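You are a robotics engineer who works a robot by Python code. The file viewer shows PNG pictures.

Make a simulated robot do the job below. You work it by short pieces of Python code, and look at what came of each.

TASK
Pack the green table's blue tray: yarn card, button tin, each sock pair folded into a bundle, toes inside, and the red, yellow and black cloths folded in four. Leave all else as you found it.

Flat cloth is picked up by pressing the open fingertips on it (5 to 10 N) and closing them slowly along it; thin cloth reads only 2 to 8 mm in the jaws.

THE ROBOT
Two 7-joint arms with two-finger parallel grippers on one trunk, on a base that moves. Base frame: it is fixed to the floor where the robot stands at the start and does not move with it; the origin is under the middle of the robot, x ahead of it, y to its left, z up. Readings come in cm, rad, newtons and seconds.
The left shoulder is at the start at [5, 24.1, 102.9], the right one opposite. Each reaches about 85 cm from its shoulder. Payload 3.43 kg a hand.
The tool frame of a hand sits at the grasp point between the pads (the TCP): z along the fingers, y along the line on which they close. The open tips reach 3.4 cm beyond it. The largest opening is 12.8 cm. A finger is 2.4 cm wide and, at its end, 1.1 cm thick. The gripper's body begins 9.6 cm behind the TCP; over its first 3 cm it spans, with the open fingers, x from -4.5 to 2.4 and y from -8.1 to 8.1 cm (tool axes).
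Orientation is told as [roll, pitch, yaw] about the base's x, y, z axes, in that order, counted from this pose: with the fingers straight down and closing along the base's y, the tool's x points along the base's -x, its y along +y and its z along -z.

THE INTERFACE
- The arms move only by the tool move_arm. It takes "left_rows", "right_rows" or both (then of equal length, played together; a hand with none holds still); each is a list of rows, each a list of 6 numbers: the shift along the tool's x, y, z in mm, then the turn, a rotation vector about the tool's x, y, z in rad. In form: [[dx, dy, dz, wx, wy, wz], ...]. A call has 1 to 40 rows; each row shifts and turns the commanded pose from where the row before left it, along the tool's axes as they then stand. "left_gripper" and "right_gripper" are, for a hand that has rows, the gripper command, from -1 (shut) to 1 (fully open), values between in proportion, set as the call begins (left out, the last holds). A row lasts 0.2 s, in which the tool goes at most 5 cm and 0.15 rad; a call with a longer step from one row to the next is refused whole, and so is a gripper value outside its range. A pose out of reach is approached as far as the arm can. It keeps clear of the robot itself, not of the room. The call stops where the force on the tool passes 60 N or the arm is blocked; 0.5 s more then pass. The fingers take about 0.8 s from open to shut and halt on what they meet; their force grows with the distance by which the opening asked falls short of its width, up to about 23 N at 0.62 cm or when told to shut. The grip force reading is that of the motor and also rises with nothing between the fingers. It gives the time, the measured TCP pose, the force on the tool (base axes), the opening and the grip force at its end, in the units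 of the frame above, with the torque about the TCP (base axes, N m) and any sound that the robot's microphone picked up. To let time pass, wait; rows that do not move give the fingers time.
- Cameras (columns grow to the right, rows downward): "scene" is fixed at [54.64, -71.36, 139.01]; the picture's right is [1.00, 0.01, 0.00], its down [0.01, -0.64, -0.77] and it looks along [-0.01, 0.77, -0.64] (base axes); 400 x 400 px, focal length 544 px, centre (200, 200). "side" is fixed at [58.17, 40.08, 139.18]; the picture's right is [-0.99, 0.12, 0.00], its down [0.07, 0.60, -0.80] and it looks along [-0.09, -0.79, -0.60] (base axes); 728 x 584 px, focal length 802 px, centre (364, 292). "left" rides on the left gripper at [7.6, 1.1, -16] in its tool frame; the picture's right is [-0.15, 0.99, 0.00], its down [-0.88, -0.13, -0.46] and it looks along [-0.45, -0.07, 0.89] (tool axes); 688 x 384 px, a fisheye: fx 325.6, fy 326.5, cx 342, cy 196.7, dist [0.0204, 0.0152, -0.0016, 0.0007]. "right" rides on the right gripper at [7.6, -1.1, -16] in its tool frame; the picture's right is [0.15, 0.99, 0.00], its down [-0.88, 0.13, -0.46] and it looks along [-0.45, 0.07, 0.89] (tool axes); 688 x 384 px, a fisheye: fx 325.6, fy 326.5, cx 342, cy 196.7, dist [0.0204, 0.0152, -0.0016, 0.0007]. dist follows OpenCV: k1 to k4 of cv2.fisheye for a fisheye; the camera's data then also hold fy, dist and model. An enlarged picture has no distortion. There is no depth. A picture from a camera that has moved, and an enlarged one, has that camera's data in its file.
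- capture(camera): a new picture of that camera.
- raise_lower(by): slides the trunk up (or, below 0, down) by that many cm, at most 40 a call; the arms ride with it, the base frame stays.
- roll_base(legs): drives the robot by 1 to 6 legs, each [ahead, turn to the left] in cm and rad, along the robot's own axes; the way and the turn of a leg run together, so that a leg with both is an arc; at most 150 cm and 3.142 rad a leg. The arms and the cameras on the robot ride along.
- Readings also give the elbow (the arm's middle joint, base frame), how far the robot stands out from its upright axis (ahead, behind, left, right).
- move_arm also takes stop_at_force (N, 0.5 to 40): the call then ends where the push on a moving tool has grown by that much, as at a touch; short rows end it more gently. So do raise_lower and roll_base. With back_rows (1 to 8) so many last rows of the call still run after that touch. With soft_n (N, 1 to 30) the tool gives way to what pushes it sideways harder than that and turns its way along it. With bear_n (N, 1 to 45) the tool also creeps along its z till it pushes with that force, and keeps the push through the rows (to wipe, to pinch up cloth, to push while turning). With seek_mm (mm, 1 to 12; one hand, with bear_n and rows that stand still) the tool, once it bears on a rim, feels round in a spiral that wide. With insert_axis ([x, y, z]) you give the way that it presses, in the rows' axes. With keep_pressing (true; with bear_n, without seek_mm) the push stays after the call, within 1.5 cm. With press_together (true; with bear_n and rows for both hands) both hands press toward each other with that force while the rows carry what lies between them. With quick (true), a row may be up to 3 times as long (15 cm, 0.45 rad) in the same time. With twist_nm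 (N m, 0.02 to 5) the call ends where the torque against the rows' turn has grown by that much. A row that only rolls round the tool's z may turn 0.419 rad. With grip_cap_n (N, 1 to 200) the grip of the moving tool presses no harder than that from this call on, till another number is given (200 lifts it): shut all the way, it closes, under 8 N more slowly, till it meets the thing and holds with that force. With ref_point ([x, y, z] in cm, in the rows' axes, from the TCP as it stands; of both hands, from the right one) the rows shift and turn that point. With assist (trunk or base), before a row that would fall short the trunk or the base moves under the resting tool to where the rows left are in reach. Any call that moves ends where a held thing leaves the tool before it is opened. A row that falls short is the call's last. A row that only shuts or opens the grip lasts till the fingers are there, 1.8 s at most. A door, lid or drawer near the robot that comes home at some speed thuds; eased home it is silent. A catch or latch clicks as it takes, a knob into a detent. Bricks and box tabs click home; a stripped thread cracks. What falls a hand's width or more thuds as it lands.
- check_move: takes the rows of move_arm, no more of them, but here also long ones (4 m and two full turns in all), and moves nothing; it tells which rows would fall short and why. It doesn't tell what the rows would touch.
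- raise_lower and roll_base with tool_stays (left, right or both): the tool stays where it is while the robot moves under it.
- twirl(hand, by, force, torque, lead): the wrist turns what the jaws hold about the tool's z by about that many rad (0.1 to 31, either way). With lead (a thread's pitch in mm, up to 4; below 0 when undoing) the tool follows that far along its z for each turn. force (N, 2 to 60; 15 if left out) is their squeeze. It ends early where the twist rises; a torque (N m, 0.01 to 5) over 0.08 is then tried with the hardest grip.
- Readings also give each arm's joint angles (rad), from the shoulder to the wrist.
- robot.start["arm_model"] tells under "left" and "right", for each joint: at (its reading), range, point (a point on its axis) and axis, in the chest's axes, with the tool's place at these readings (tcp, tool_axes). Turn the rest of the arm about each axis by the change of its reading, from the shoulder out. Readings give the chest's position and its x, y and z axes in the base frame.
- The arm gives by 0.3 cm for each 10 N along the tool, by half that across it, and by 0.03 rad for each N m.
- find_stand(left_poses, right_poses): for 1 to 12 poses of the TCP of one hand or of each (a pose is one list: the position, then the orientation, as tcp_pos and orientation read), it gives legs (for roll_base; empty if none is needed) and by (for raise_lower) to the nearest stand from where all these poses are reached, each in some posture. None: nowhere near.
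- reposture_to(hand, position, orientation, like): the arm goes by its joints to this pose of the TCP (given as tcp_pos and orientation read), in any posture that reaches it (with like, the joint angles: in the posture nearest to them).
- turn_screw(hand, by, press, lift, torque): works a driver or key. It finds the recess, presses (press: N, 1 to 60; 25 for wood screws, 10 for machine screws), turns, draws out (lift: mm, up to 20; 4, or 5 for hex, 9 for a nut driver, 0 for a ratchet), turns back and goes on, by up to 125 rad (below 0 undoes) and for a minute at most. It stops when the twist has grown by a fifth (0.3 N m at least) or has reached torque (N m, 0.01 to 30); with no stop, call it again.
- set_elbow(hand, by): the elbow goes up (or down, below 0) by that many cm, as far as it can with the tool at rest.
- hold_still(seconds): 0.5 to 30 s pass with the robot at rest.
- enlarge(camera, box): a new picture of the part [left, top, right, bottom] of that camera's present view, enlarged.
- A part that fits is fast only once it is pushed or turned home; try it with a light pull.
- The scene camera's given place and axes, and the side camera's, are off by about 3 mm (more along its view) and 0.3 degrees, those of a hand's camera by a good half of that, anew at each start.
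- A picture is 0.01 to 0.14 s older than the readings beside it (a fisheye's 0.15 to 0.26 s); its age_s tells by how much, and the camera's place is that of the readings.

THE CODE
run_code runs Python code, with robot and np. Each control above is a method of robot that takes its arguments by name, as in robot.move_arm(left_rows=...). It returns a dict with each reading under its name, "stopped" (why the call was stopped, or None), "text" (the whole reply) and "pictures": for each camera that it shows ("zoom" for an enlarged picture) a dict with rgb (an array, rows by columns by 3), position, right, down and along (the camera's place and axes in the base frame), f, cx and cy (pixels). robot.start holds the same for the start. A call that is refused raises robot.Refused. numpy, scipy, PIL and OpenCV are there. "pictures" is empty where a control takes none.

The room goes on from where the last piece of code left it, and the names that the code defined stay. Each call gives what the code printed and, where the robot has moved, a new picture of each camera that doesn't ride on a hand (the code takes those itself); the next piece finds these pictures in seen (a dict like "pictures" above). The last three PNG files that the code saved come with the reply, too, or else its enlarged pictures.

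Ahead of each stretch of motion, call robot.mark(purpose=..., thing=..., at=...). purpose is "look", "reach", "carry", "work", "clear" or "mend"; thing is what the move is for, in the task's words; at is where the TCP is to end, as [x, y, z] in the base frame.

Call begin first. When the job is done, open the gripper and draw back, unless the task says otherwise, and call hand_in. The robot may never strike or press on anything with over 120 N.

Request:
begin()

```text
The code runs in /workdir/runs/start0.
time_s: 0.0
left_tcp_pos: [37.17, 1.55, 103.08]
left_orientation: [0.002, 0.0, -0.002]
left_ft_force: [0.0, 0.0, 0.0]
left_wrist_torque: [0.0, 0.0, 0.0]
left_opening: 12.78
left_gripper_force: 0.0
left_joint angles: [1.892, 0.194, -1.171, 1.571, -1.222, 2.011, -1.623]
left_elbow: [34.0, 28.3, 113.3]
right_tcp_pos: [38.0, -33.72, 98.07]
right_orientation: [0.0, 0.0, 0.0]
right_ft_force: [0.0, 0.0, 0.0]
right_wrist_torque: [0.0, 0.0, 0.0]
right_opening: 12.78
right_gripper_force: 0.0
right_joint angles: [-0.283, 2.196, 0.559, 1.881, -0.942, 1.566, -2.567]
right_elbow: [11.9, -48.7, 120.6]
trunk travel left (down, up): [-20.0, 20.1]
robot x, y, heading: [0.03, -0.02, 0.001]
stands out: [43.0, 28.0, 35.0, 56.0]
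chest position: [-0.0, -0.0, 102.87]
chest axes: [[1.0, 0.0, 0.0], [0.0, 1.0, 0.0], [0.0, 0.0, 1.0]]
at 0 s; pictures: scene, side
```

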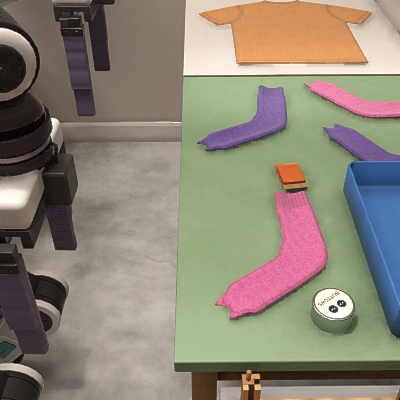

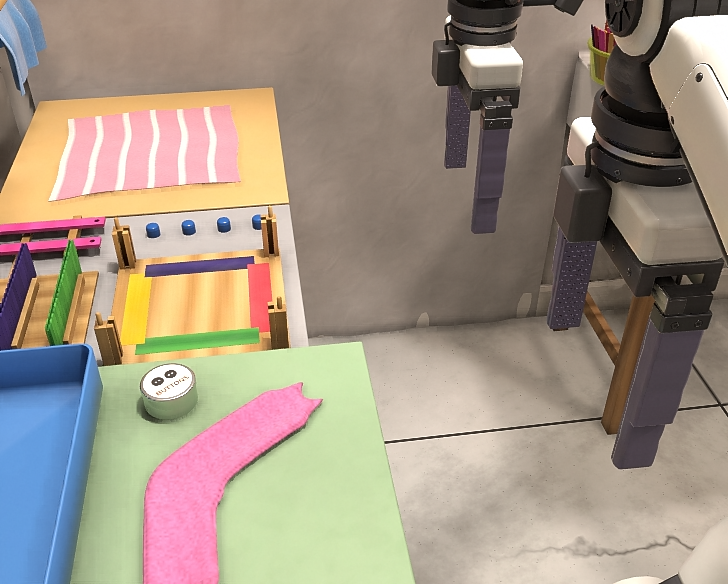

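```python
from PIL import Image
import cv2, json
print(robot.start.keys())
print({k:(v if k!='pictures' else None) for k,v in robot.start.items() if k not in('text',)})
def save(p,name,s=1):
    im=Image.fromarray(np.asarray(p['rgb']).astype(np.uint8))
    if s!=1: im=im.resize((int(im.width*s),int(im.height*s)),Image.LANCZOS)
    im.save(name)
P={}
for c in ['left','right','scene']:
    r=robot.capture(camera=c)
    p=r['pictures'][c]; P[c]=p
    print(c,{k:v for k,v in p.items() if k!='rgb'})
save(P['left'],'l0.png',1.5);save(P['right'],'r0.png',1.5);save(P['scene'],'s0.png',2.5)
```

```text
dict_keys(['stopped', 'text', 'time_s', 'left_tcp_pos', 'left_orientation', 'left_ft_force', 'left_wrist_torque', 'left_opening', 'left_gripper_force', 'left_joint angles', 'left_elbow', 'right_tcp_pos', 'right_orientation', 'right_ft_force', 'right_wrist_torque', 'right_opening', 'right_gripper_force', 'right_joint angles', 'right_elbow', 'trunk travel left (down, up)', 'robot x, y, heading', 'stands out', 'chest position', 'chest axes', 'pictures', 'arm_model'])
{'stopped': None, 'time_s': 0.0, 'left_tcp_pos': [37.17, 1.55, 103.08], 'left_orientation': [0.002, 0.0, -0.002], 'left_ft_force': [0.0, 0.0, 0.0], 'left_wrist_torque': [0.0, 0.0, 0.0], 'left_opening': 12.78, 'left_gripper_force': 0.0, 'left_joint angles': [1.892, 0.194, -1.171, 1.571, -1.222, 2.011, -1.623], 'left_elbow': [34.0, 28.3, 113.3], 'right_tcp_pos': [38.0, -33.72, 98.07], 'right_orientation': [0.0, 0.0, 0.0], 'right_ft_force': [0.0, 0.0, 0.0], 'right_wrist_torque': [0.0, 0.0, 0.0], 'right_opening': 12.78, 'right_gripper_force': 0.0, 'right_joint angles': [-0.283, 2.196, 0.559, 1.881, -0.942, 1.566, -2.567], 'right_elbow': [11.9, -48.7, 120.6], 'trunk travel left (down, up)': [-20.0, 20.1], 'robot x, y, heading':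 [0.03, -0.02, 0.001], 'stands out': [43.0, 28.0, 35.0, 56.0], 'chest position': [-0.0, -0.0, 102.87], 'chest axes': [[1.0, 0.0, 0.0], [0.0, 1.0, 0.0], [0.0, 0.0, 1.0]], 'pictures': None, 'arm_model': {'left': {'at': [1.89141, 0.19286, -1.17077, 1.57115, -1.22225, 2.01132, -1.62281], 'range': [[-1.15192, 2.96706], [-0.40143, 2.56563], [-2.56563, 2.56563], [0.03491, 2.51327], [-2.86234, 2.86234], [-2.00713, 2.00713], [-3.00197, 3.00197]], 'point': [[5.0, 17.68, 0.0], [5.0, 24.12, 0.0], [13.66, 25.9, 2.88], [33.96, 28.25, 10.44], [36.25, 19.95, 15.14], [37.16, 1.51, 23.81], [37.16, 1.52, 18.31]], 'axis': [[0.0, -1.0, 0.0], [-0.3151, 0.0, 0.949], [-0.9314, -0.1917, -0.3093], [0.3611, -0.3821, -0.8506], [-0.0445, 0.9041, -0.4251], [0.9988, 0.0494, 0.0004], [-0.0003, -0.0015, 1.0]], 'slides': [False, False, False, False, False, False, False], 'tcp': [37.17, 1.55, 0.21], 'tool_axes': [[-1.0, 0.0025, -0.0003], [0.0025, 1.0, 0.0015], [0.0003, 0.0015, -1.0]]}, 'right': {'at': [-0.28274, 2.19493, 0.55833, 1.88216, -0.94265, 1.56643, -2.56668], 'range': [[-1.15192, 2.96706], [-0.40143, 2.56563], [-2.56563, 2.56563], [0.03491, 2.51327], [-2.86234, 2.86234], [-2.00713, 2.00713], [-3.00197, 3.00197]], 'point': [[5.0, -17.67, 0.0], [5.0, -24.11, 0.0], [6.52, -31.66, 5.22], [11.92, -48.65, 17.75], [20.86, -44.79, 18.88], [37.99, -33.71, 18.8], [37.99, -33.71, 13.3]], 'axis': [[0.0, -1.0, 0.0], [-0.9603, 0.0, 0.279], [0.163, -0.8115, 0.5611], [-0.3167, 0.4956, 0.8087], [0.8395, 0.5433, -0.0042], [-0.5433, 0.8395, -0.0006], [0.0005, -0.0004, -1.0]], 'slides': [False, False, False, False, False, False, False], 'tcp': [38.0, -33.72, -4.8], 'tool_axes': [[-1.0, 0.0005, -0.0005], [0.0005, 1.0, -0.0004], [0.0005, -0.0004, -1.0]]}}}
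left {'position': array([ 29.51,   2.75, 118.99]), 'right': array([0.1486, 0.9888, 0.0019]), 'down': array([ 0.8796, -0.133 ,  0.4568]), 'along': array([ 0.452 , -0.0661, -0.8896]), 'f': 325.6, 'cx': 342.0, 'cy': 196.7, 'fy': 326.5, 'dist': array([ 0.0204,  0.0152, -0.0016,  0.0007]), 'model': 'fisheye', 'age_s': 0.208}
right {'position': array([ 30.4, -34.8, 114.1]), 'right': array([-1.462e-01,  9.893e-01, -2.000e-04]), 'down': array([0.8799, 0.1301, 0.4572]), 'along': array([ 0.4523,  0.0666, -0.8894]), 'f': 325.6, 'cx': 342.0, 'cy': 196.7, 'fy': 326.5, 'dist': array([ 0.0204,  0.0152, -0.0016,  0.0007]), 'model': 'fisheye', 'age_s': 0.223}
scene {'position': array([ 54.64, -71.36, 139.01]), 'right': array([0.9999, 0.011 , 0.    ]), 'down': array([ 0.007 , -0.6358, -0.7718]), 'along': array([-0.0085,  0.7717, -0.6359]), 'f': 544.4, 'cx': 200.0, 'cy': 200.0, 'age_s': 0.106}
at 0 s; pictures: l0.png, r0.png, s0.png
```

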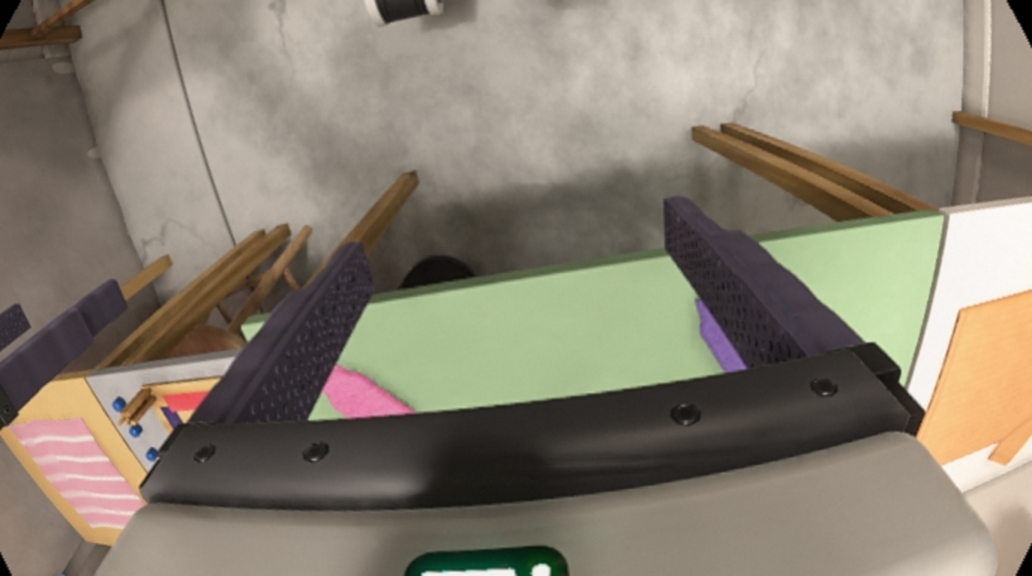

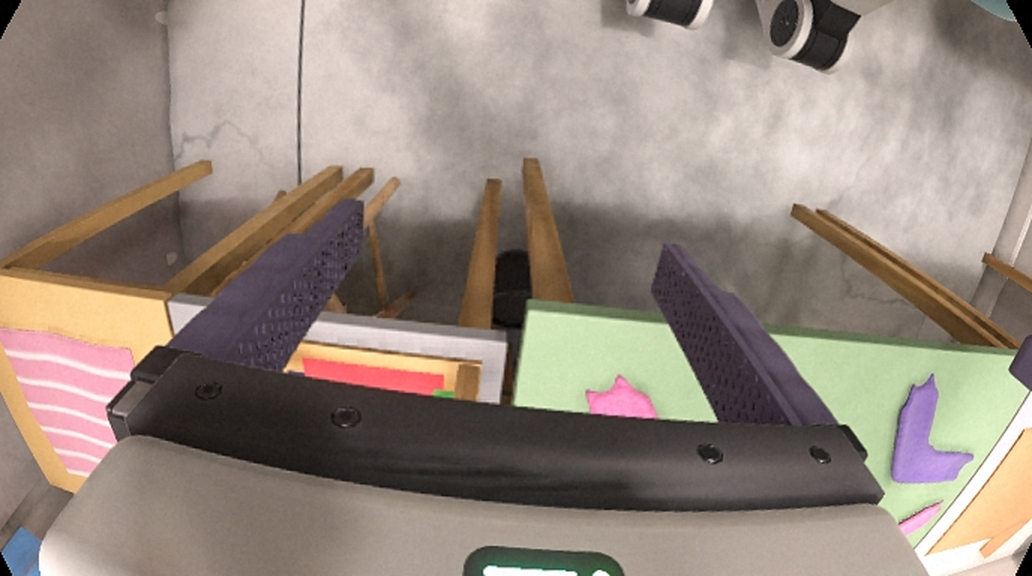

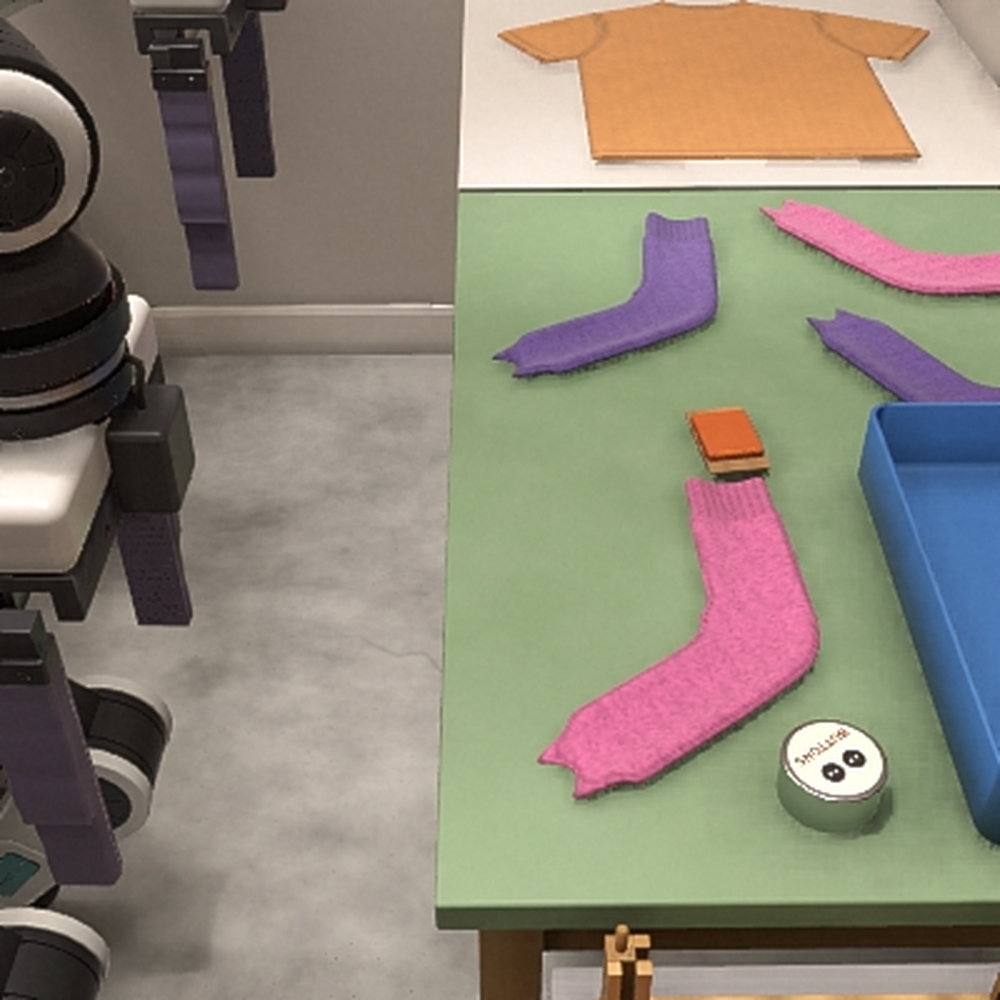

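```python
r=robot.capture(camera='side'); P['side']=r['pictures']['side']
print({k:v for k,v in P['side'].items() if k!='rgb'})
save(P['side'],'sd0.png',1.6)
r=robot.enlarge(camera='side',box=[0,0,364,364]); save(r['pictures']['zoom'],'z1.png'); print({k:v for k,v in r['pictures']['zoom'].items() if k!='rgb'}, r['pictures']['zoom']['rgb'].shape)
r=robot.enlarge(camera='scene',box=[170,0,400,230]); save(r['pictures']['zoom'],'z2.png')
```

```text
{'position': array([ 58.17,  40.08, 139.18]), 'right': array([-0.9931,  0.1172,  0.    ]), 'down': array([ 0.0708,  0.6001, -0.7968]), 'along': array([-0.0934, -0.7913, -0.6043]), 'f': 802.3, 'cx': 364.0, 'cy': 292.0, 'age_s': 0.051}
{'position': array([ 58.17,  40.08, 139.18]), 'right': array([-0.9931,  0.1172,  0.    ]), 'down': array([ 0.0708,  0.6001, -0.7968]), 'along': array([-0.0934, -0.7913, -0.6043]), 'f': 1287.1, 'cx': 584.0, 'cy': 468.5, 'age_s': 0.051} (584, 728, 3)
at 0 s; pictures: sd0.png, z1.png, z2.png
```

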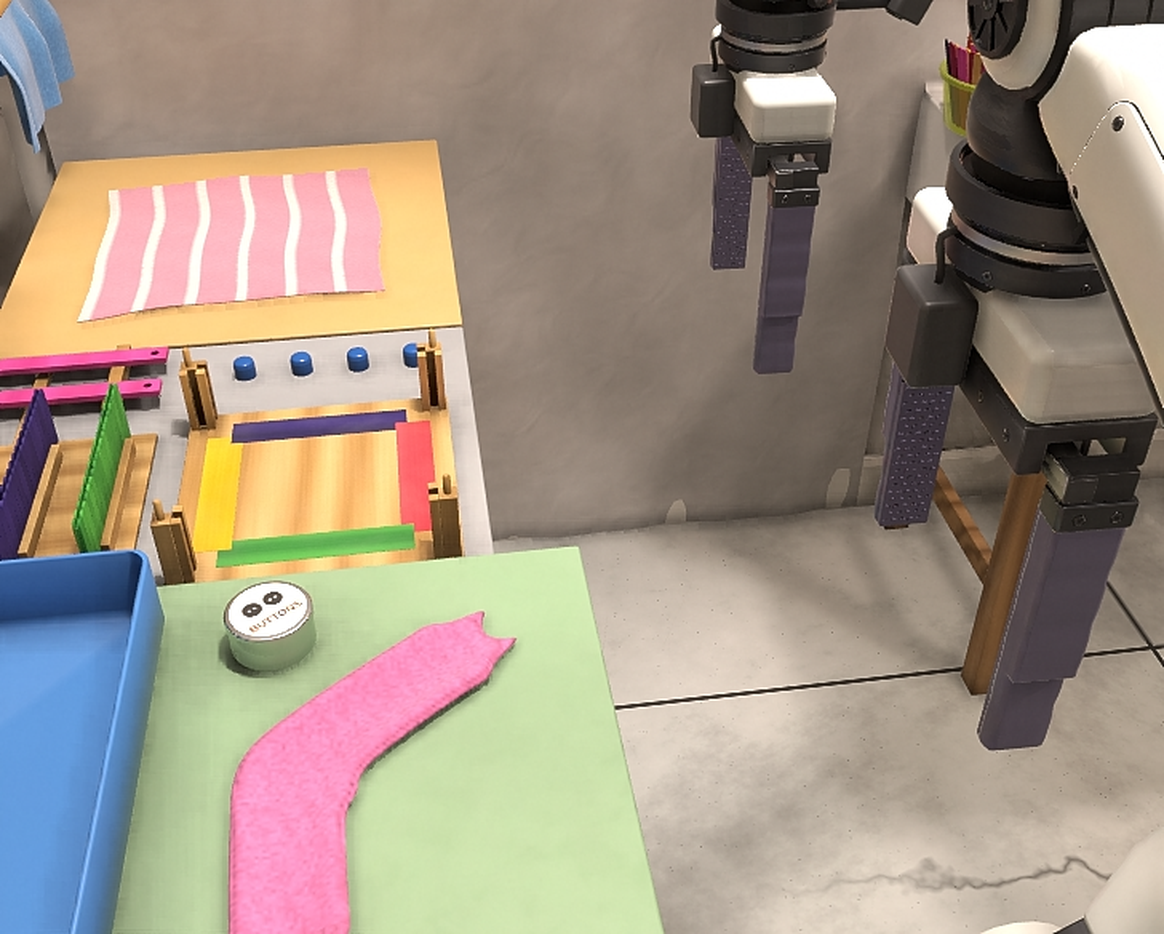

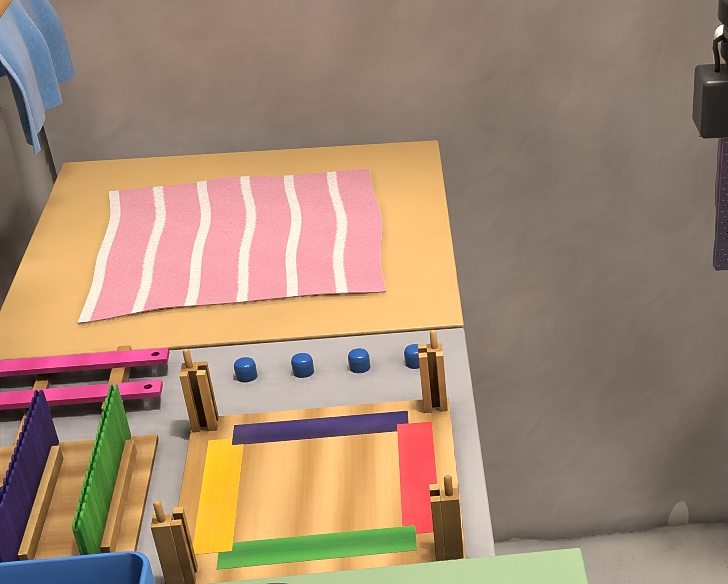

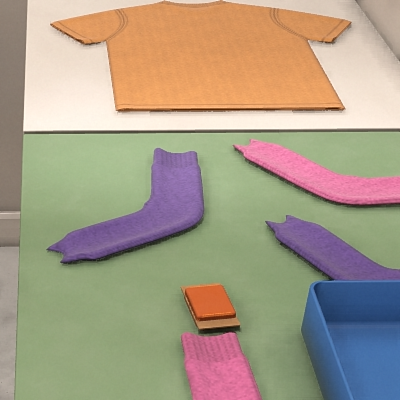

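```python
from scipy.spatial.transform import Rotation as Rot
np.set_printoptions(precision=2,suppress=True,linewidth=160)
def ray(p,u,v):
    f=p['f']; fy=p.get('fy',f)
    x=(u-p['cx'])/f; y=(v-p['cy'])/fy
    if p.get('model')=='fisheye':
        k=p['dist']; td=np.hypot(x,y); th=td
        for _ in range(20):
            th=td/(1+k[0]*th**2+k[1]*th**4+k[2]*th**6+k[3]*th**8)
        s=np.sin(th)/max(td,1e-9)
        d=x*s*np.array(p['right'])+y*s*np.array(p['down'])+np.cos(th)*np.array(p['along'])
    else:
        d=x*np.array(p['right'])+y*np.array(p['down'])+np.array(p['along'])
    return np.array(p['position'],float),d/np.linalg.norm(d)
def onz(p,u,v,z):
    o,d=ray(p,u,v); return o+d*(z-o[2])/d[2]
def proj(p,X):
    X=np.asarray(X,float)-np.array(p['position'])
    x=X@np.array(p['right']);y=X@np.array(p['down']);z=X@np.array(p['along'])
    f=p['f']; fy=p.get('fy',f)
    if p.get('model')=='fisheye':
        k=p['dist']; r=np.hypot(x,y); th=np.arctan2(r,z)
        td=th*(1+k[0]*th**2+k[1]*th**4+k[2]*th**6+k[3]*th**8)
        s=td/np.maximum(r,1e-9); s=np.where(th>1.5,1e6,s)
        return np.stack([p['cx']+f*x*s,p['cy']+fy*y*s],-1)
    z=np.where(z<1e-3,1e-3,z)
    return np.stack([p['cx']+f*x/z,p['cy']+fy*y/z],-1)
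def tri(*obs):
    A=np.zeros((3,3));b=np.zeros(3);rs=[]
    for p,u,v in obs:
        o,d=ray(p,u,v);M=np.eye(3)-np.outer(d,d);A+=M;b+=M@o;rs.append((o,M))
    X=np.linalg.solve(A,b)
    return X,[round(float(np.linalg.norm(M@(X-o))),2) for o,M in rs]
def ortho(p,z,xr,yr,res=10,grid=5,name=None):
    # top view: up = +x, left = +y
    xs=np.arange(xr[1],xr[0],-1/res); ys=np.arange(yr[1],yr[0],-1/res)
    Y,X=np.meshgrid(ys,xs); G=np.stack([X,Y,np.full_like(X,z)],-1)
    uv=proj(p,G).astype(np.float32)
    im=cv2.remap(np.asarray(p['rgb']).astype(np.uint8),uv[...,0]-0.5,uv[...,1]-0.5,cv2.INTER_CUBIC)
    im=np.ascontiguousarray(im)
    if grid:
        ov=im.copy()
        for x in np.arange(np.ceil(xr[0]/grid)*grid,xr[1],grid):
            r=int(round((xr[1]-x)*res)); cv2.line(ov,(0,r),(im.shape[1],r),(255,255,255),1)
        for y in np.arange(np.ceil(yr[0]/grid)*grid,yr[1],grid):
            c=int(round((yr[1]-y)*res)); cv2.line(ov,(c,0),(c,im.shape[0]),(255,255,255),1)
        im=cv2.addWeighted(ov,0.3,im,0.7,0)
        for x in np.arange(np.ceil(xr[0]/grid)*grid,xr[1],grid):
            r=int(round((xr[1]-x)*res)); cv2.putText(im,'%g'%x,(2,r-2),0,0.4,(255,255,0),1)
        for y in np.arange(np.ceil(yr[0]/grid)*grid,yr[1],grid):
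            c=int(round((yr[1]-y)*res)); cv2.putText(im,'%g'%y,(c+2,12),0,0.4,(255,255,0),1)
    if name: Image.fromarray(im).save(name)
    return im
S,D=P['scene'],P['side']
print('corner',tri((S,437/2.5,907/2.5),(D,578/1.6,547/1.6)))
print('toe1',tri((S,539/2.5,761/2.5),(D,516/1.6,638/1.6)))
print('toe2',tri((S,574/2.5,797/2.5),(D,484/1.6,612/1.6)))
print('tin top',tri((S,833/2.5,760/2.5),(D,268/1.6,609/1.6)))
print('corner R',tri((S,437/2.5,907/2.5),(P['right'],527/1.5,307/1.5)))
```

```text
corner (array([ 50.55, -30.44,  78.04]), [0.38, 0.38])
toe1 (array([ 55.84, -21.19,  78.54]), [0.46, 0.46])
toe2 (array([ 57.78, -23.82,  78.66]), [0.42, 0.42])
tin top (array([ 71.78, -23.21,  81.16]), [0.39, 0.39])
corner R (array([ 50.59, -30.32,  77.11]), [0.49, 0.49])
at 0 s; pictures: none, as the robot has not moved
```

```python
ortho(S,78,(40,110),(-40,80),res=9,name='o1.png')
ortho(D,78,(30,120),(-150,10),res=7,name='o2.png')
ortho(P['right'],0,(-120,150),(-220,160),res=3,grid=20,name='o3.png')
```

```text
at 0 s; pictures: o1.png, o2.png, o3.png
```

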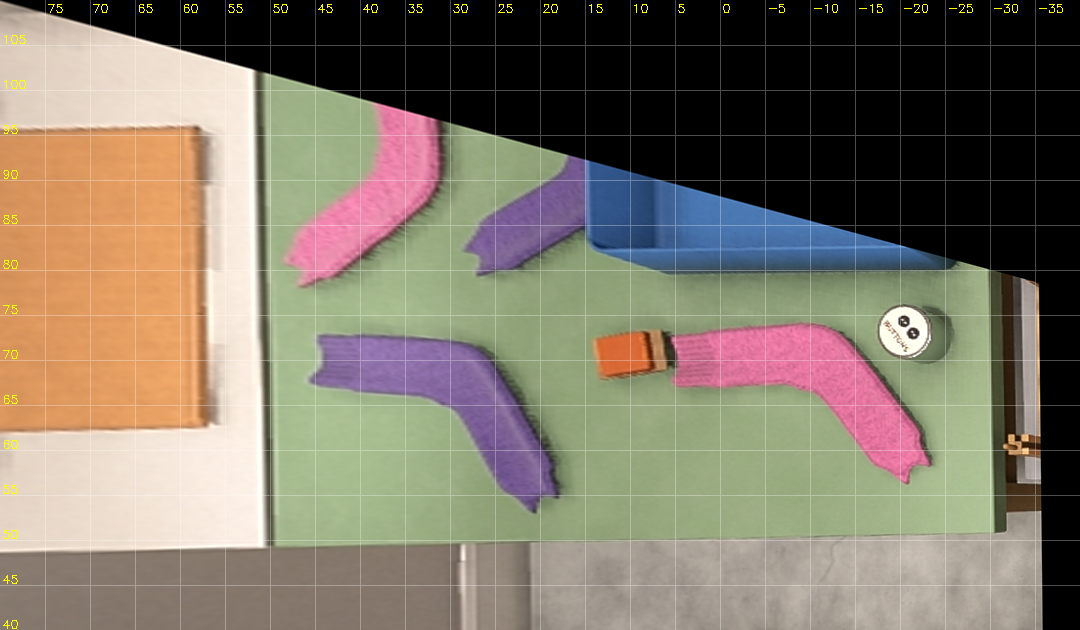

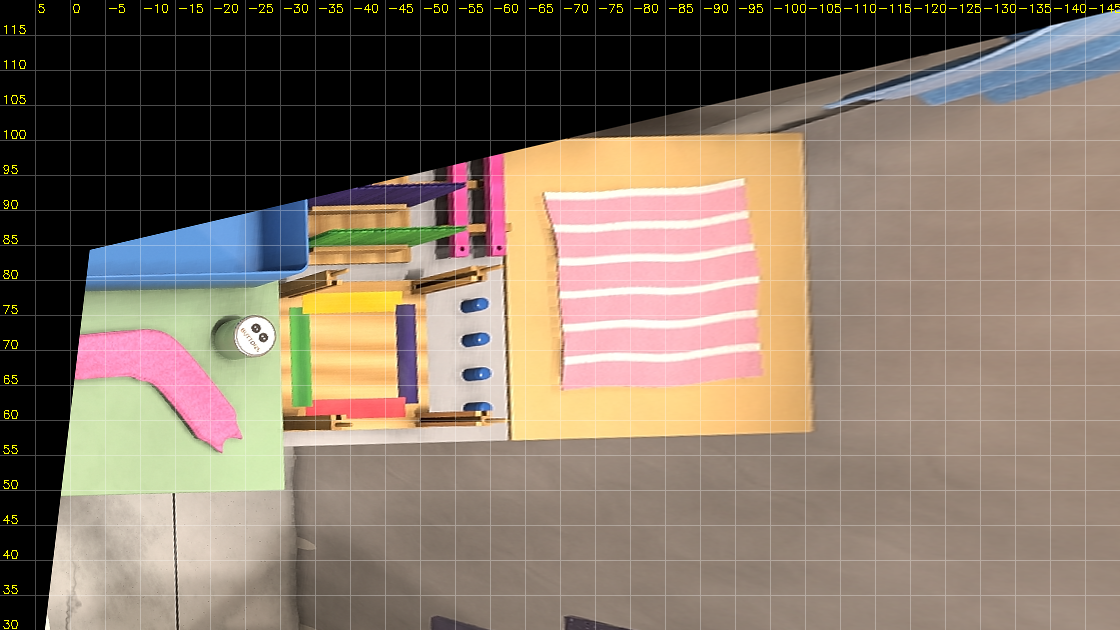

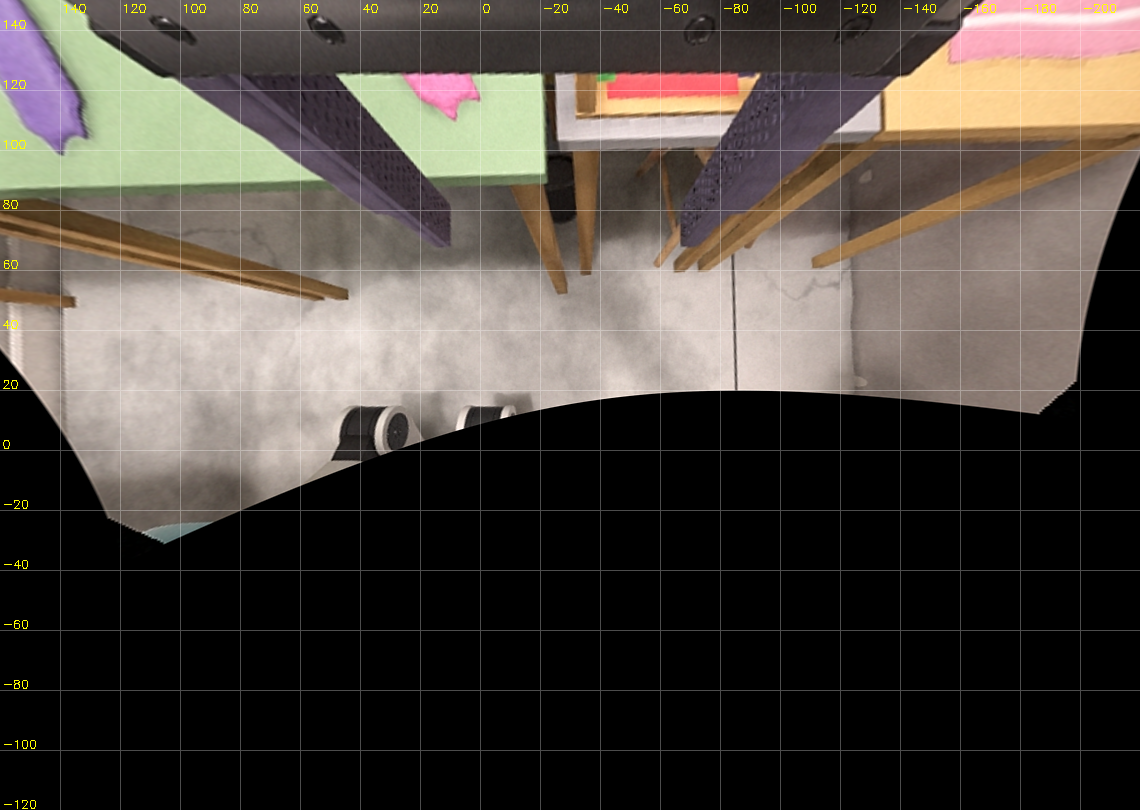

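```python
print(tri((S,48,298),(P['right'],812/1.5,30/1.5)))
print(tri((S,22,385),(P['right'],670/1.5,5/1.5)))
print(tri((P['left'],403/1.5,5/1.5),(P['right'],670/1.5,5/1.5)))
print(tri((P['left'],403/1.5,5/1.5),(P['right'],812/1.5,30/1.5)))
R0=np.diag([-1.,1,-1])
def RM(o): return Rot.from_euler('xyz',o).as_matrix()@R0
def EU(R): return Rot.from_matrix(R@R0.T).as_euler('xyz')
last=dict(robot.start)
def upd(r):
    for k,v in r.items():
        if k!='pictures': last[k]=v
    return r
def pose(h): return np.array(last[h+'_tcp_pos'],float),RM(last[h+'_orientation'])
def show(r=None,hs=('left','right')):
    r=r or last
    print('t',r.get('time_s'),'stopped',r.get('stopped'),'base',r.get('robot x, y, heading'),'chest',r.get('chest position'),'out',r.get('stands out'))
    for h in hs:
        print(' ',h,r.get(h+'_tcp_pos'),r.get(h+'_orientation'),'F',r.get(h+'_ft_force'),'open',r.get(h+'_opening'),'gf',r.get(h+'_gripper_force'),'q',r.get(h+'_joint angles'),'elb',r.get(h+'_elbow'))
def torows(p0,Ra,poses):
    rows=[];p=p0;R=Ra
    for q,Q in poses:
        d=R.T@(np.asarray(q,float)-p)*10; w=Rot.from_matrix(R.T@Q).as_rotvec()
        rows.append([float(x) for x in (*d,*w)]); p=np.asarray(q,float);R=Q
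    return rows
def chk(h,pos,ori):
    p,R=pose(h)
    r=robot.check_move(**{h+'_rows':torows(p,R,[(pos,RM(ori))])}); return r
r=chk('left',[50,22,115],[0,-0.55,0]); print(r)
r=robot.find_stand(left_poses=[[70.5,10,81,0,0,0],[90,0,85,0,0,0]],right_poses=[[72,-23,81,0,0,0],[90,-20,85,0,0,0]]); print(r)
save(robot.enlarge(camera='scene',box=[0,200,200,400])['pictures']['zoom'],'z1.png',2)
save(robot.enlarge(camera='right',box=[400,0,688,160])['pictures']['zoom'],'z2.png',1.5)
save(robot.enlarge(camera='right',box=[0,200,200,384])['pictures']['zoom'],'z3.png',1.5)
```

```text
(array([14.4 , 15.9 , 34.11]), [1.92, 1.92])
(array([ 19.34, -14.67,  45.98]), [0.94, 0.94])
(array([ 17.17, -12.84,  37.95]), [0.04, 0.04])
(array([21.23, -6.94, 69.02]), [0.68, 0.68])
{'stopped': None, 'text': 'every row is in reach', 'every row is in reach': '', 'pictures': {}}
{'stopped': None, 'text': 'legs: None\nby: None', 'legs': None, 'by': None, 'pictures': {}}
at 0 s; pictures: scene, side, z1.png, z2.png, z3.png
```

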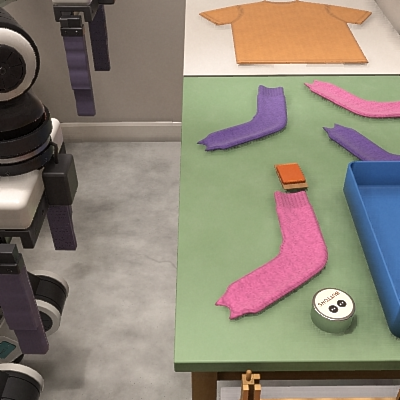

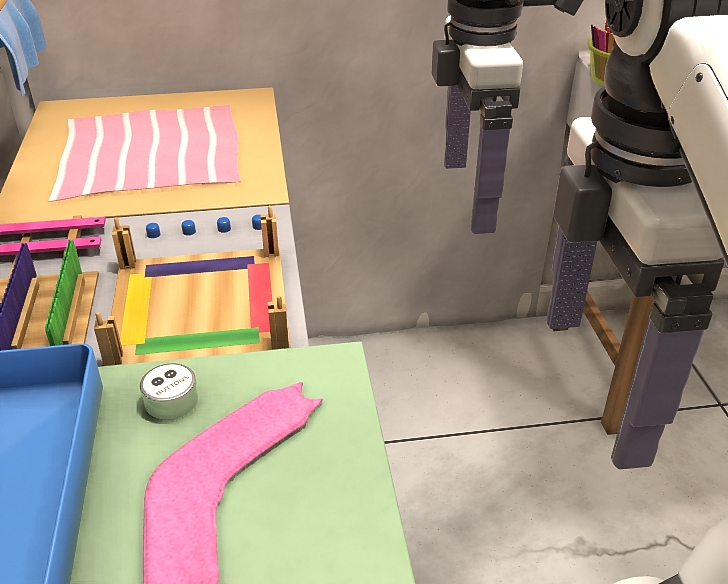

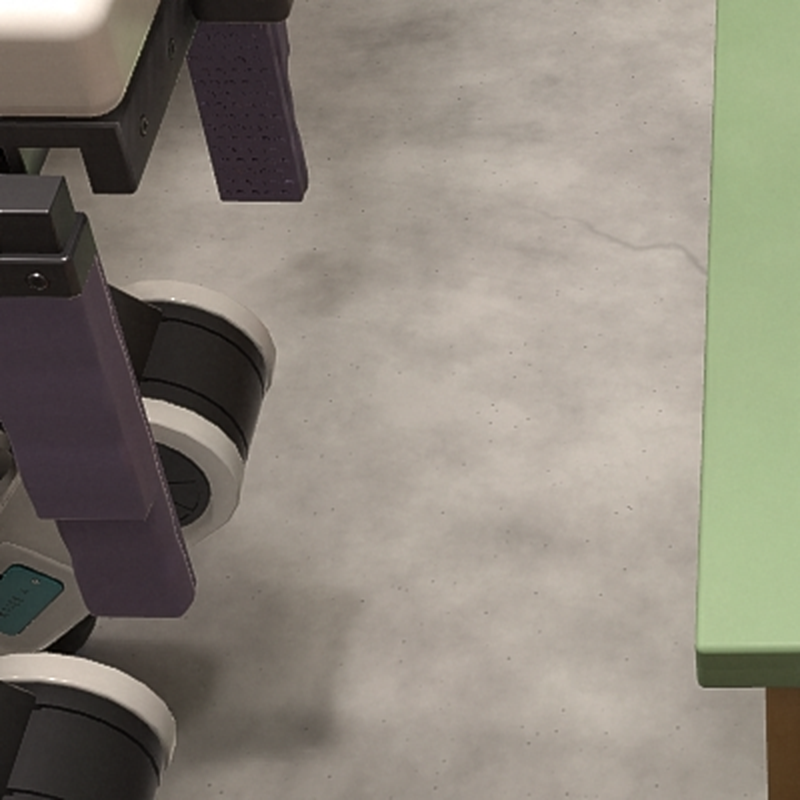

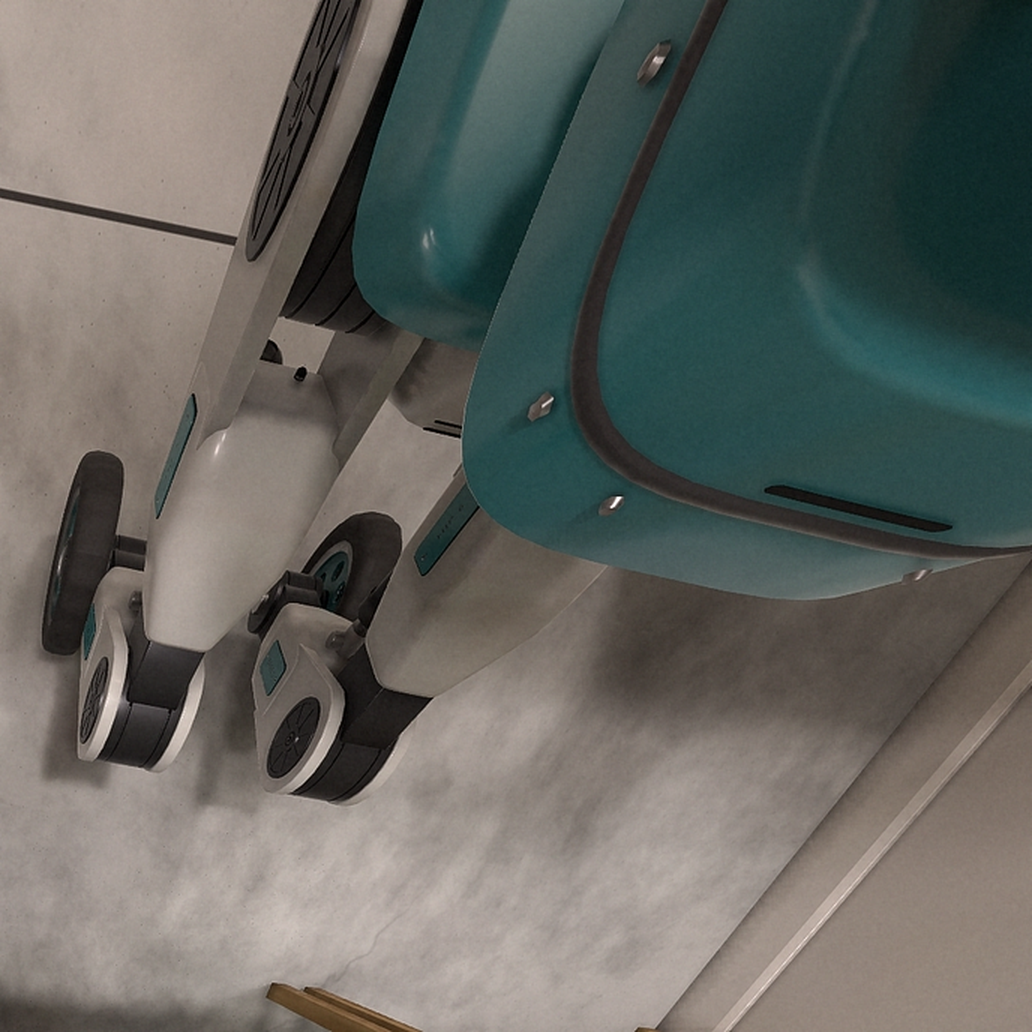

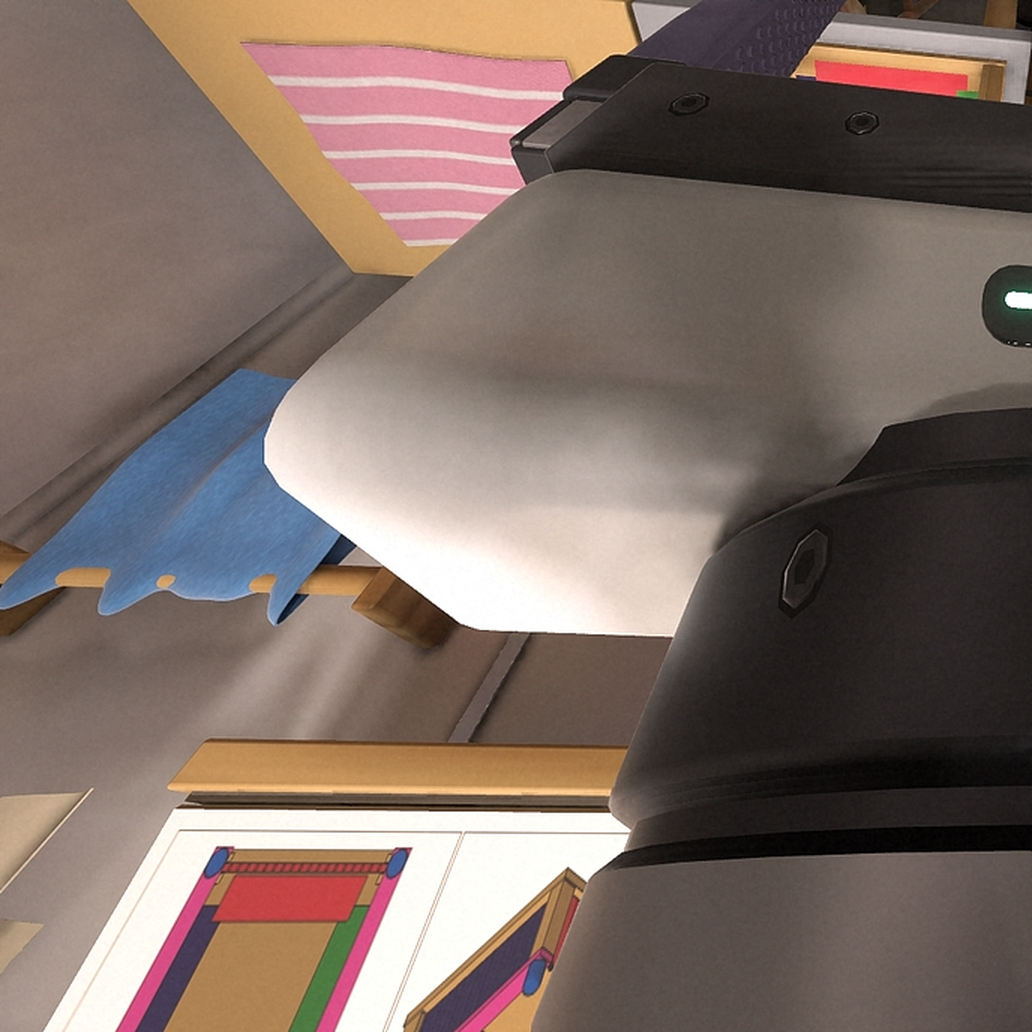

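```python
Z={}
for n,(c,b) in {'a':('left',[0,0,300,160]),'b':('left',[388,0,688,160]),'c':('right',[0,0,300,160])}.items():
    p=robot.enlarge(camera=c,box=b)['pictures']['zoom']; Z[n]=p; save(p,'z%s.png'%n,1.4); print({k:v for k,v in p.items() if k!='rgb'})
```

```text
{'position': array([ 29.51,   2.75, 118.99]), 'right': array([0.15, 0.99, 0.  ]), 'down': array([ 0.88, -0.13,  0.46]), 'along': array([ 0.45, -0.07, -0.89]), 'f': 338.8, 'cx': 726.3, 'cy': 726.3, 'age_s': 0.208}
{'position': array([ 29.51,   2.75, 118.99]), 'right': array([0.15, 0.99, 0.  ]), 'down': array([ 0.88, -0.13,  0.46]), 'along': array([ 0.45, -0.07, -0.89]), 'f': 338.8, 'cx': -38.6, 'cy': 726.3, 'age_s': 0.208}
{'position': array([ 30.4, -34.8, 114.1]), 'right': array([-0.15,  0.99, -0.  ]), 'down': array([0.88, 0.13, 0.46]), 'along': array([ 0.45,  0.07, -0.89]), 'f': 338.8, 'cx': 726.3, 'cy': 726.3, 'age_s': 0.223}
at 0 s; pictures: za.png, zb.png, zc.png
```

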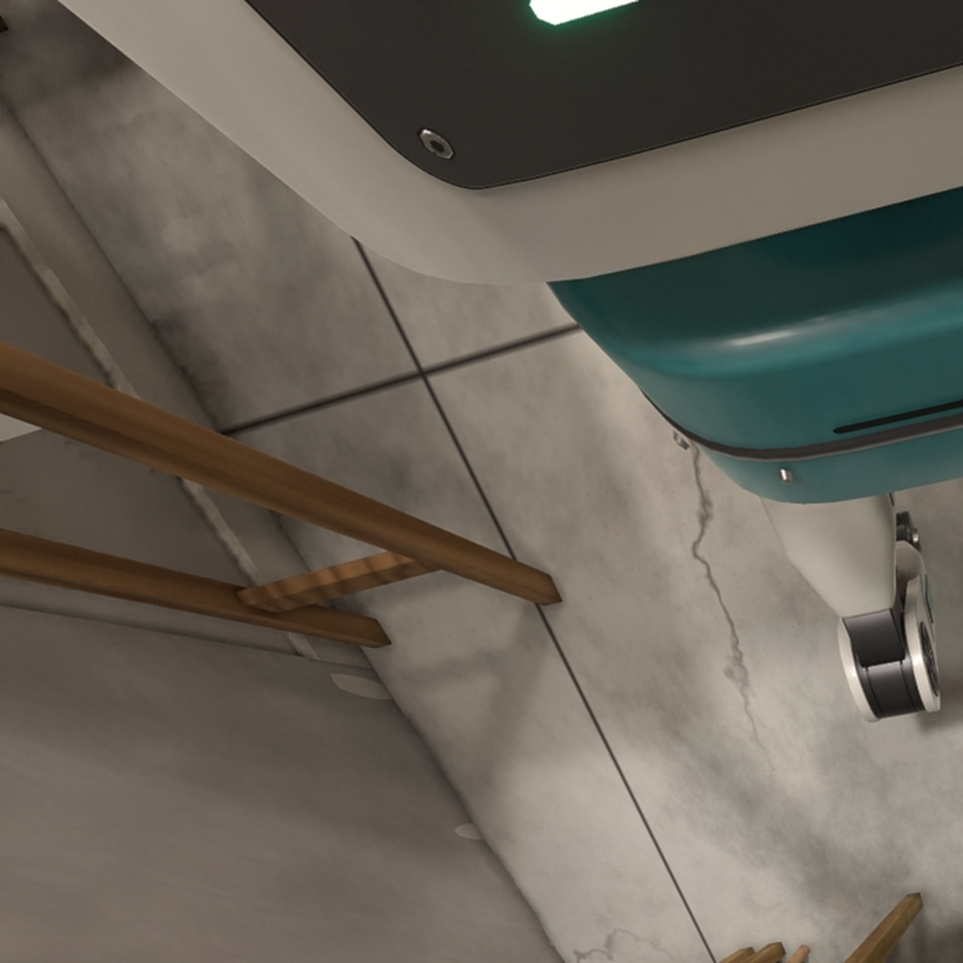

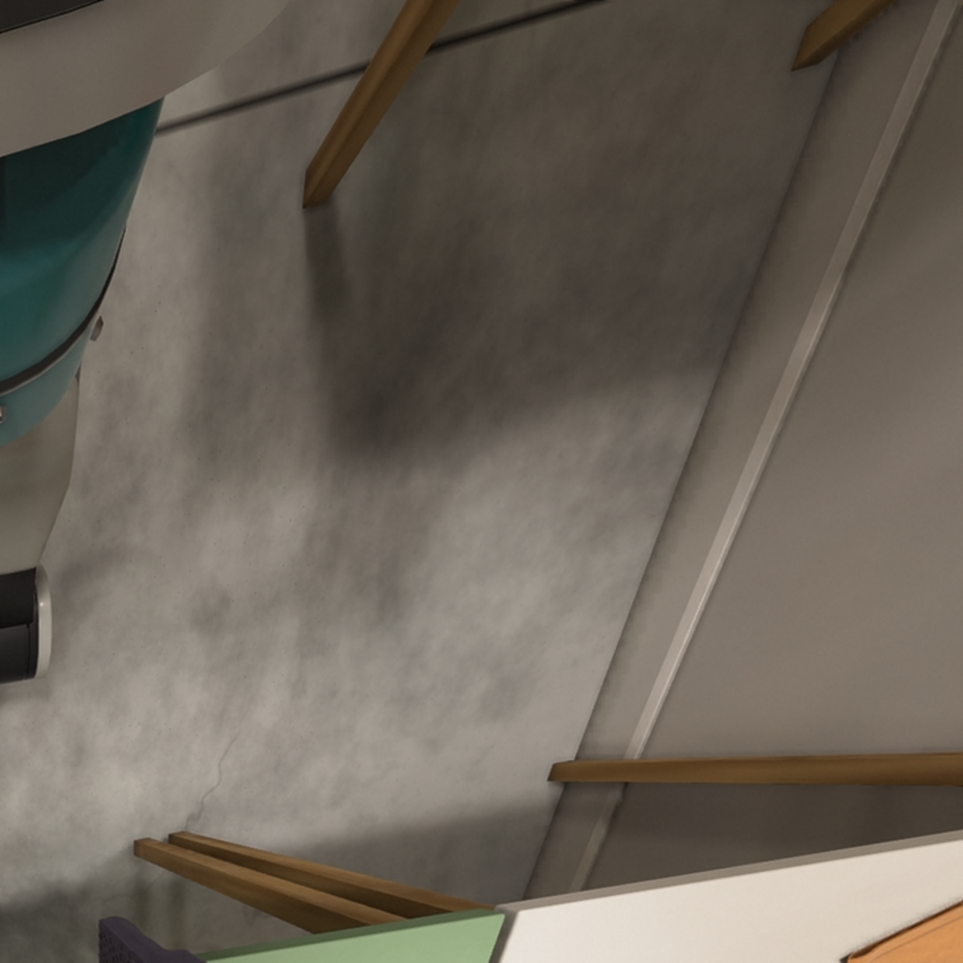

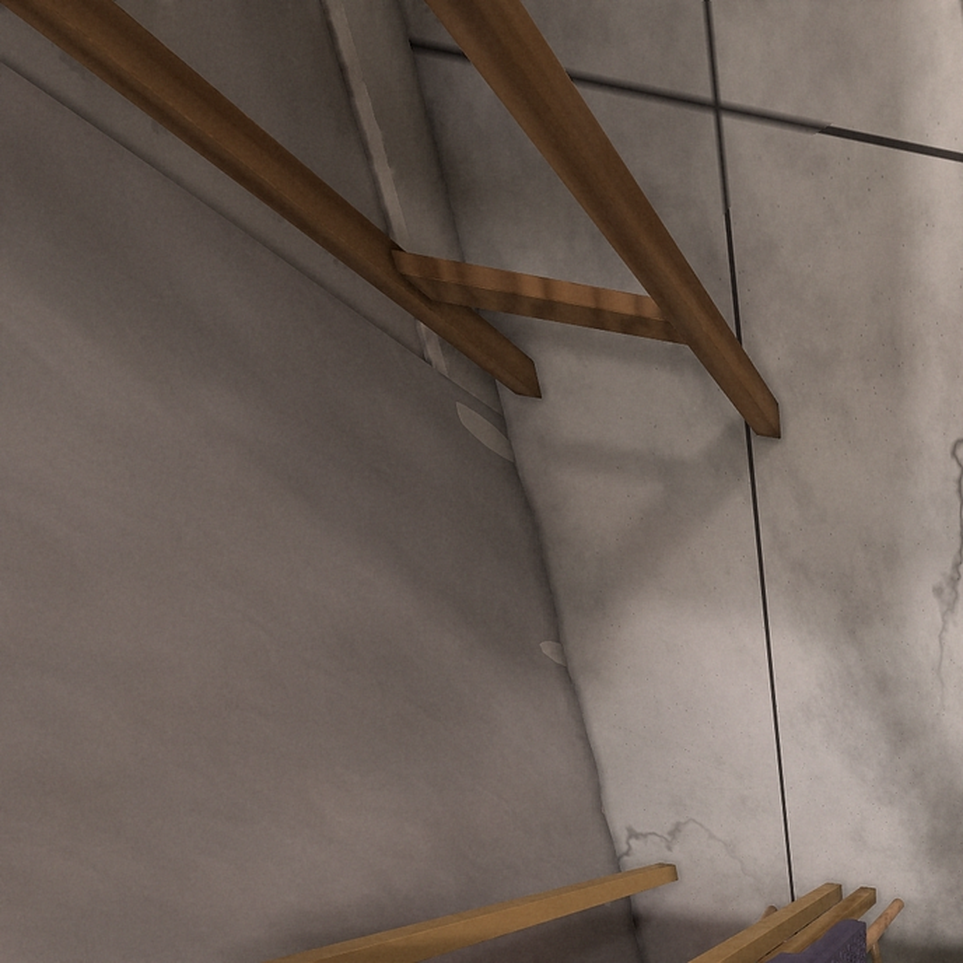

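```python
Z['d']=robot.enlarge(camera='right',box=[400,0,688,160])['pictures']['zoom']
for n,u,v in [('a',560,600),('a',388,643),('b',305,207),('b',793,68),('b',548,780),('b',135,850),('c',780,437),('c',541,397)]:
    print(n,onz(Z[n],u/1.4,v/1.4,0))
print('bolt1',tri((Z['a'],681/1.4,440/1.4),(Z['d'],541/1.5,406/1.5)))
print('bolt2',tri((Z['a'],785/1.4,475/1.4),(Z['d'],611/1.5,504/1.5)))
print('knee',tri((Z['a'],890/1.4,716/1.4),(Z['d'],125/1.5,766/1.5)))
p=robot.enlarge(camera='left',box=[200,0,480,60])['pictures']['zoom']; save(p,'z1.png',1.4)
for y in (-20,0,10,20):
  for x in (60,65,70,75):
    print((x,y),chk('left',[x,y,81.5],[0,0,0])['text'][:200].replace('\n',' | '))
```

```text
a [-13.2  -80.22   0.  ]
a [ -12.14 -118.14    0.  ]
b [-37.35  67.62   0.  ]
b [-39.38 132.7    0.  ]
b [ 51.   136.69  -0.  ]
b [52.4  45.24  0.  ]
c [-12.96 -81.     0.  ]
c [ -11.88 -118.91    0.  ]
bolt1 (array([ 11.3 , -12.51,  82.42]), [0.06, 0.06])
bolt2 (array([13.43, -7.52, 82.44]), [0.1, 0.1])
knee (array([ 20.1 , -13.6 ,  40.56]), [0.27, 0.27])
(60, -20) left hand would fall short: row 1 (row 1: the arm would meet the robot's body; short by 15.7 cm and 0.0 rad; no clear posture reaches the last pose from here; with assist the robot looks for a place f
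(65, -20) left hand would fall short: row 1 (row 1: the arm would meet the robot's body; short by 19.5 cm and 0.0 rad; no clear posture reaches the last pose from here; with assist the robot looks for a place f
(70, -20) left hand would fall short: row 1 (row 1: the arm would meet the robot's body; short by 23.5 cm and 0.0 rad; no clear posture reaches the last pose from here; with assist the robot looks for a place f
(75, -20) left hand would fall short: row 1 (row 1: the arm would meet the robot's body; short by 27.6 cm and 0.0 rad; no clear posture reaches the last pose from here; with assist the robot looks for a place f
(60, 0) every row is in reach
(65, 0) left hand would fall short: row 1 (row 1: the arm is stretched; short by 5.1 cm and 0.0 rad; no clear posture reaches the last pose from here; it does with the base 10.0 cm ahead and 0.0 to the left; 
(70, 0) left hand would fall short: row 1 (row 1: the arm would meet the robot's body; short by 11.2 cm and 0.0 rad; no clear posture reaches the last pose from here; it does with the base 20.0 cm ahead and 0
(75, 0) left hand would fall short: row 1 (row 1: the arm is stretched; short by 16.8 cm and 0.0 rad; no clear posture reaches the last pose from here; it does with the base 20.0 cm ahead and 0.0 to the left;
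(60, 10) every row is in reach
(65, 10) left hand would fall short: row 1 (row 1: the arm is stretched; short by 0.8 cm and 0.0 rad; no clear posture reaches the last pose from here; it does with the base 10.0 cm ahead and 0.0 to the left; 
(70, 10) left hand would fall short: row 1 (row 1: joint 4 at its end (1 is at the shoulder); short by 7.6 cm and 0.0 rad; no clear posture reaches the last pose from here; it does with the base 10.0 cm ahead 
(75, 10) left hand would fall short: row 1 (row 1: the arm is stretched; short by 13.9 cm and 0.0 rad; no clear posture reaches the last pose from here; it does with the base 20.0 cm ahead and 0.0 to the left;
(60, 20) every row is in reach
(65, 20) every row is in reach
(70, 20) left hand would fall short: row 1 (row 1: joint 4, 7 at its end (1 is at the shoulder); short by 5.8 cm and 0.0 rad; no clear posture reaches the last pose from here; it does with the base 10.0 cm ahe
(75, 20) left hand would fall short: row 1 (row 1: the arm is stretched; short by 12.6 cm and 0.0 rad; no clear posture reaches the last pose from here; it does with the base 20.0 cm ahead and 0.0 to the left;
at 0 s; pictures: scene, side, z1.png
```

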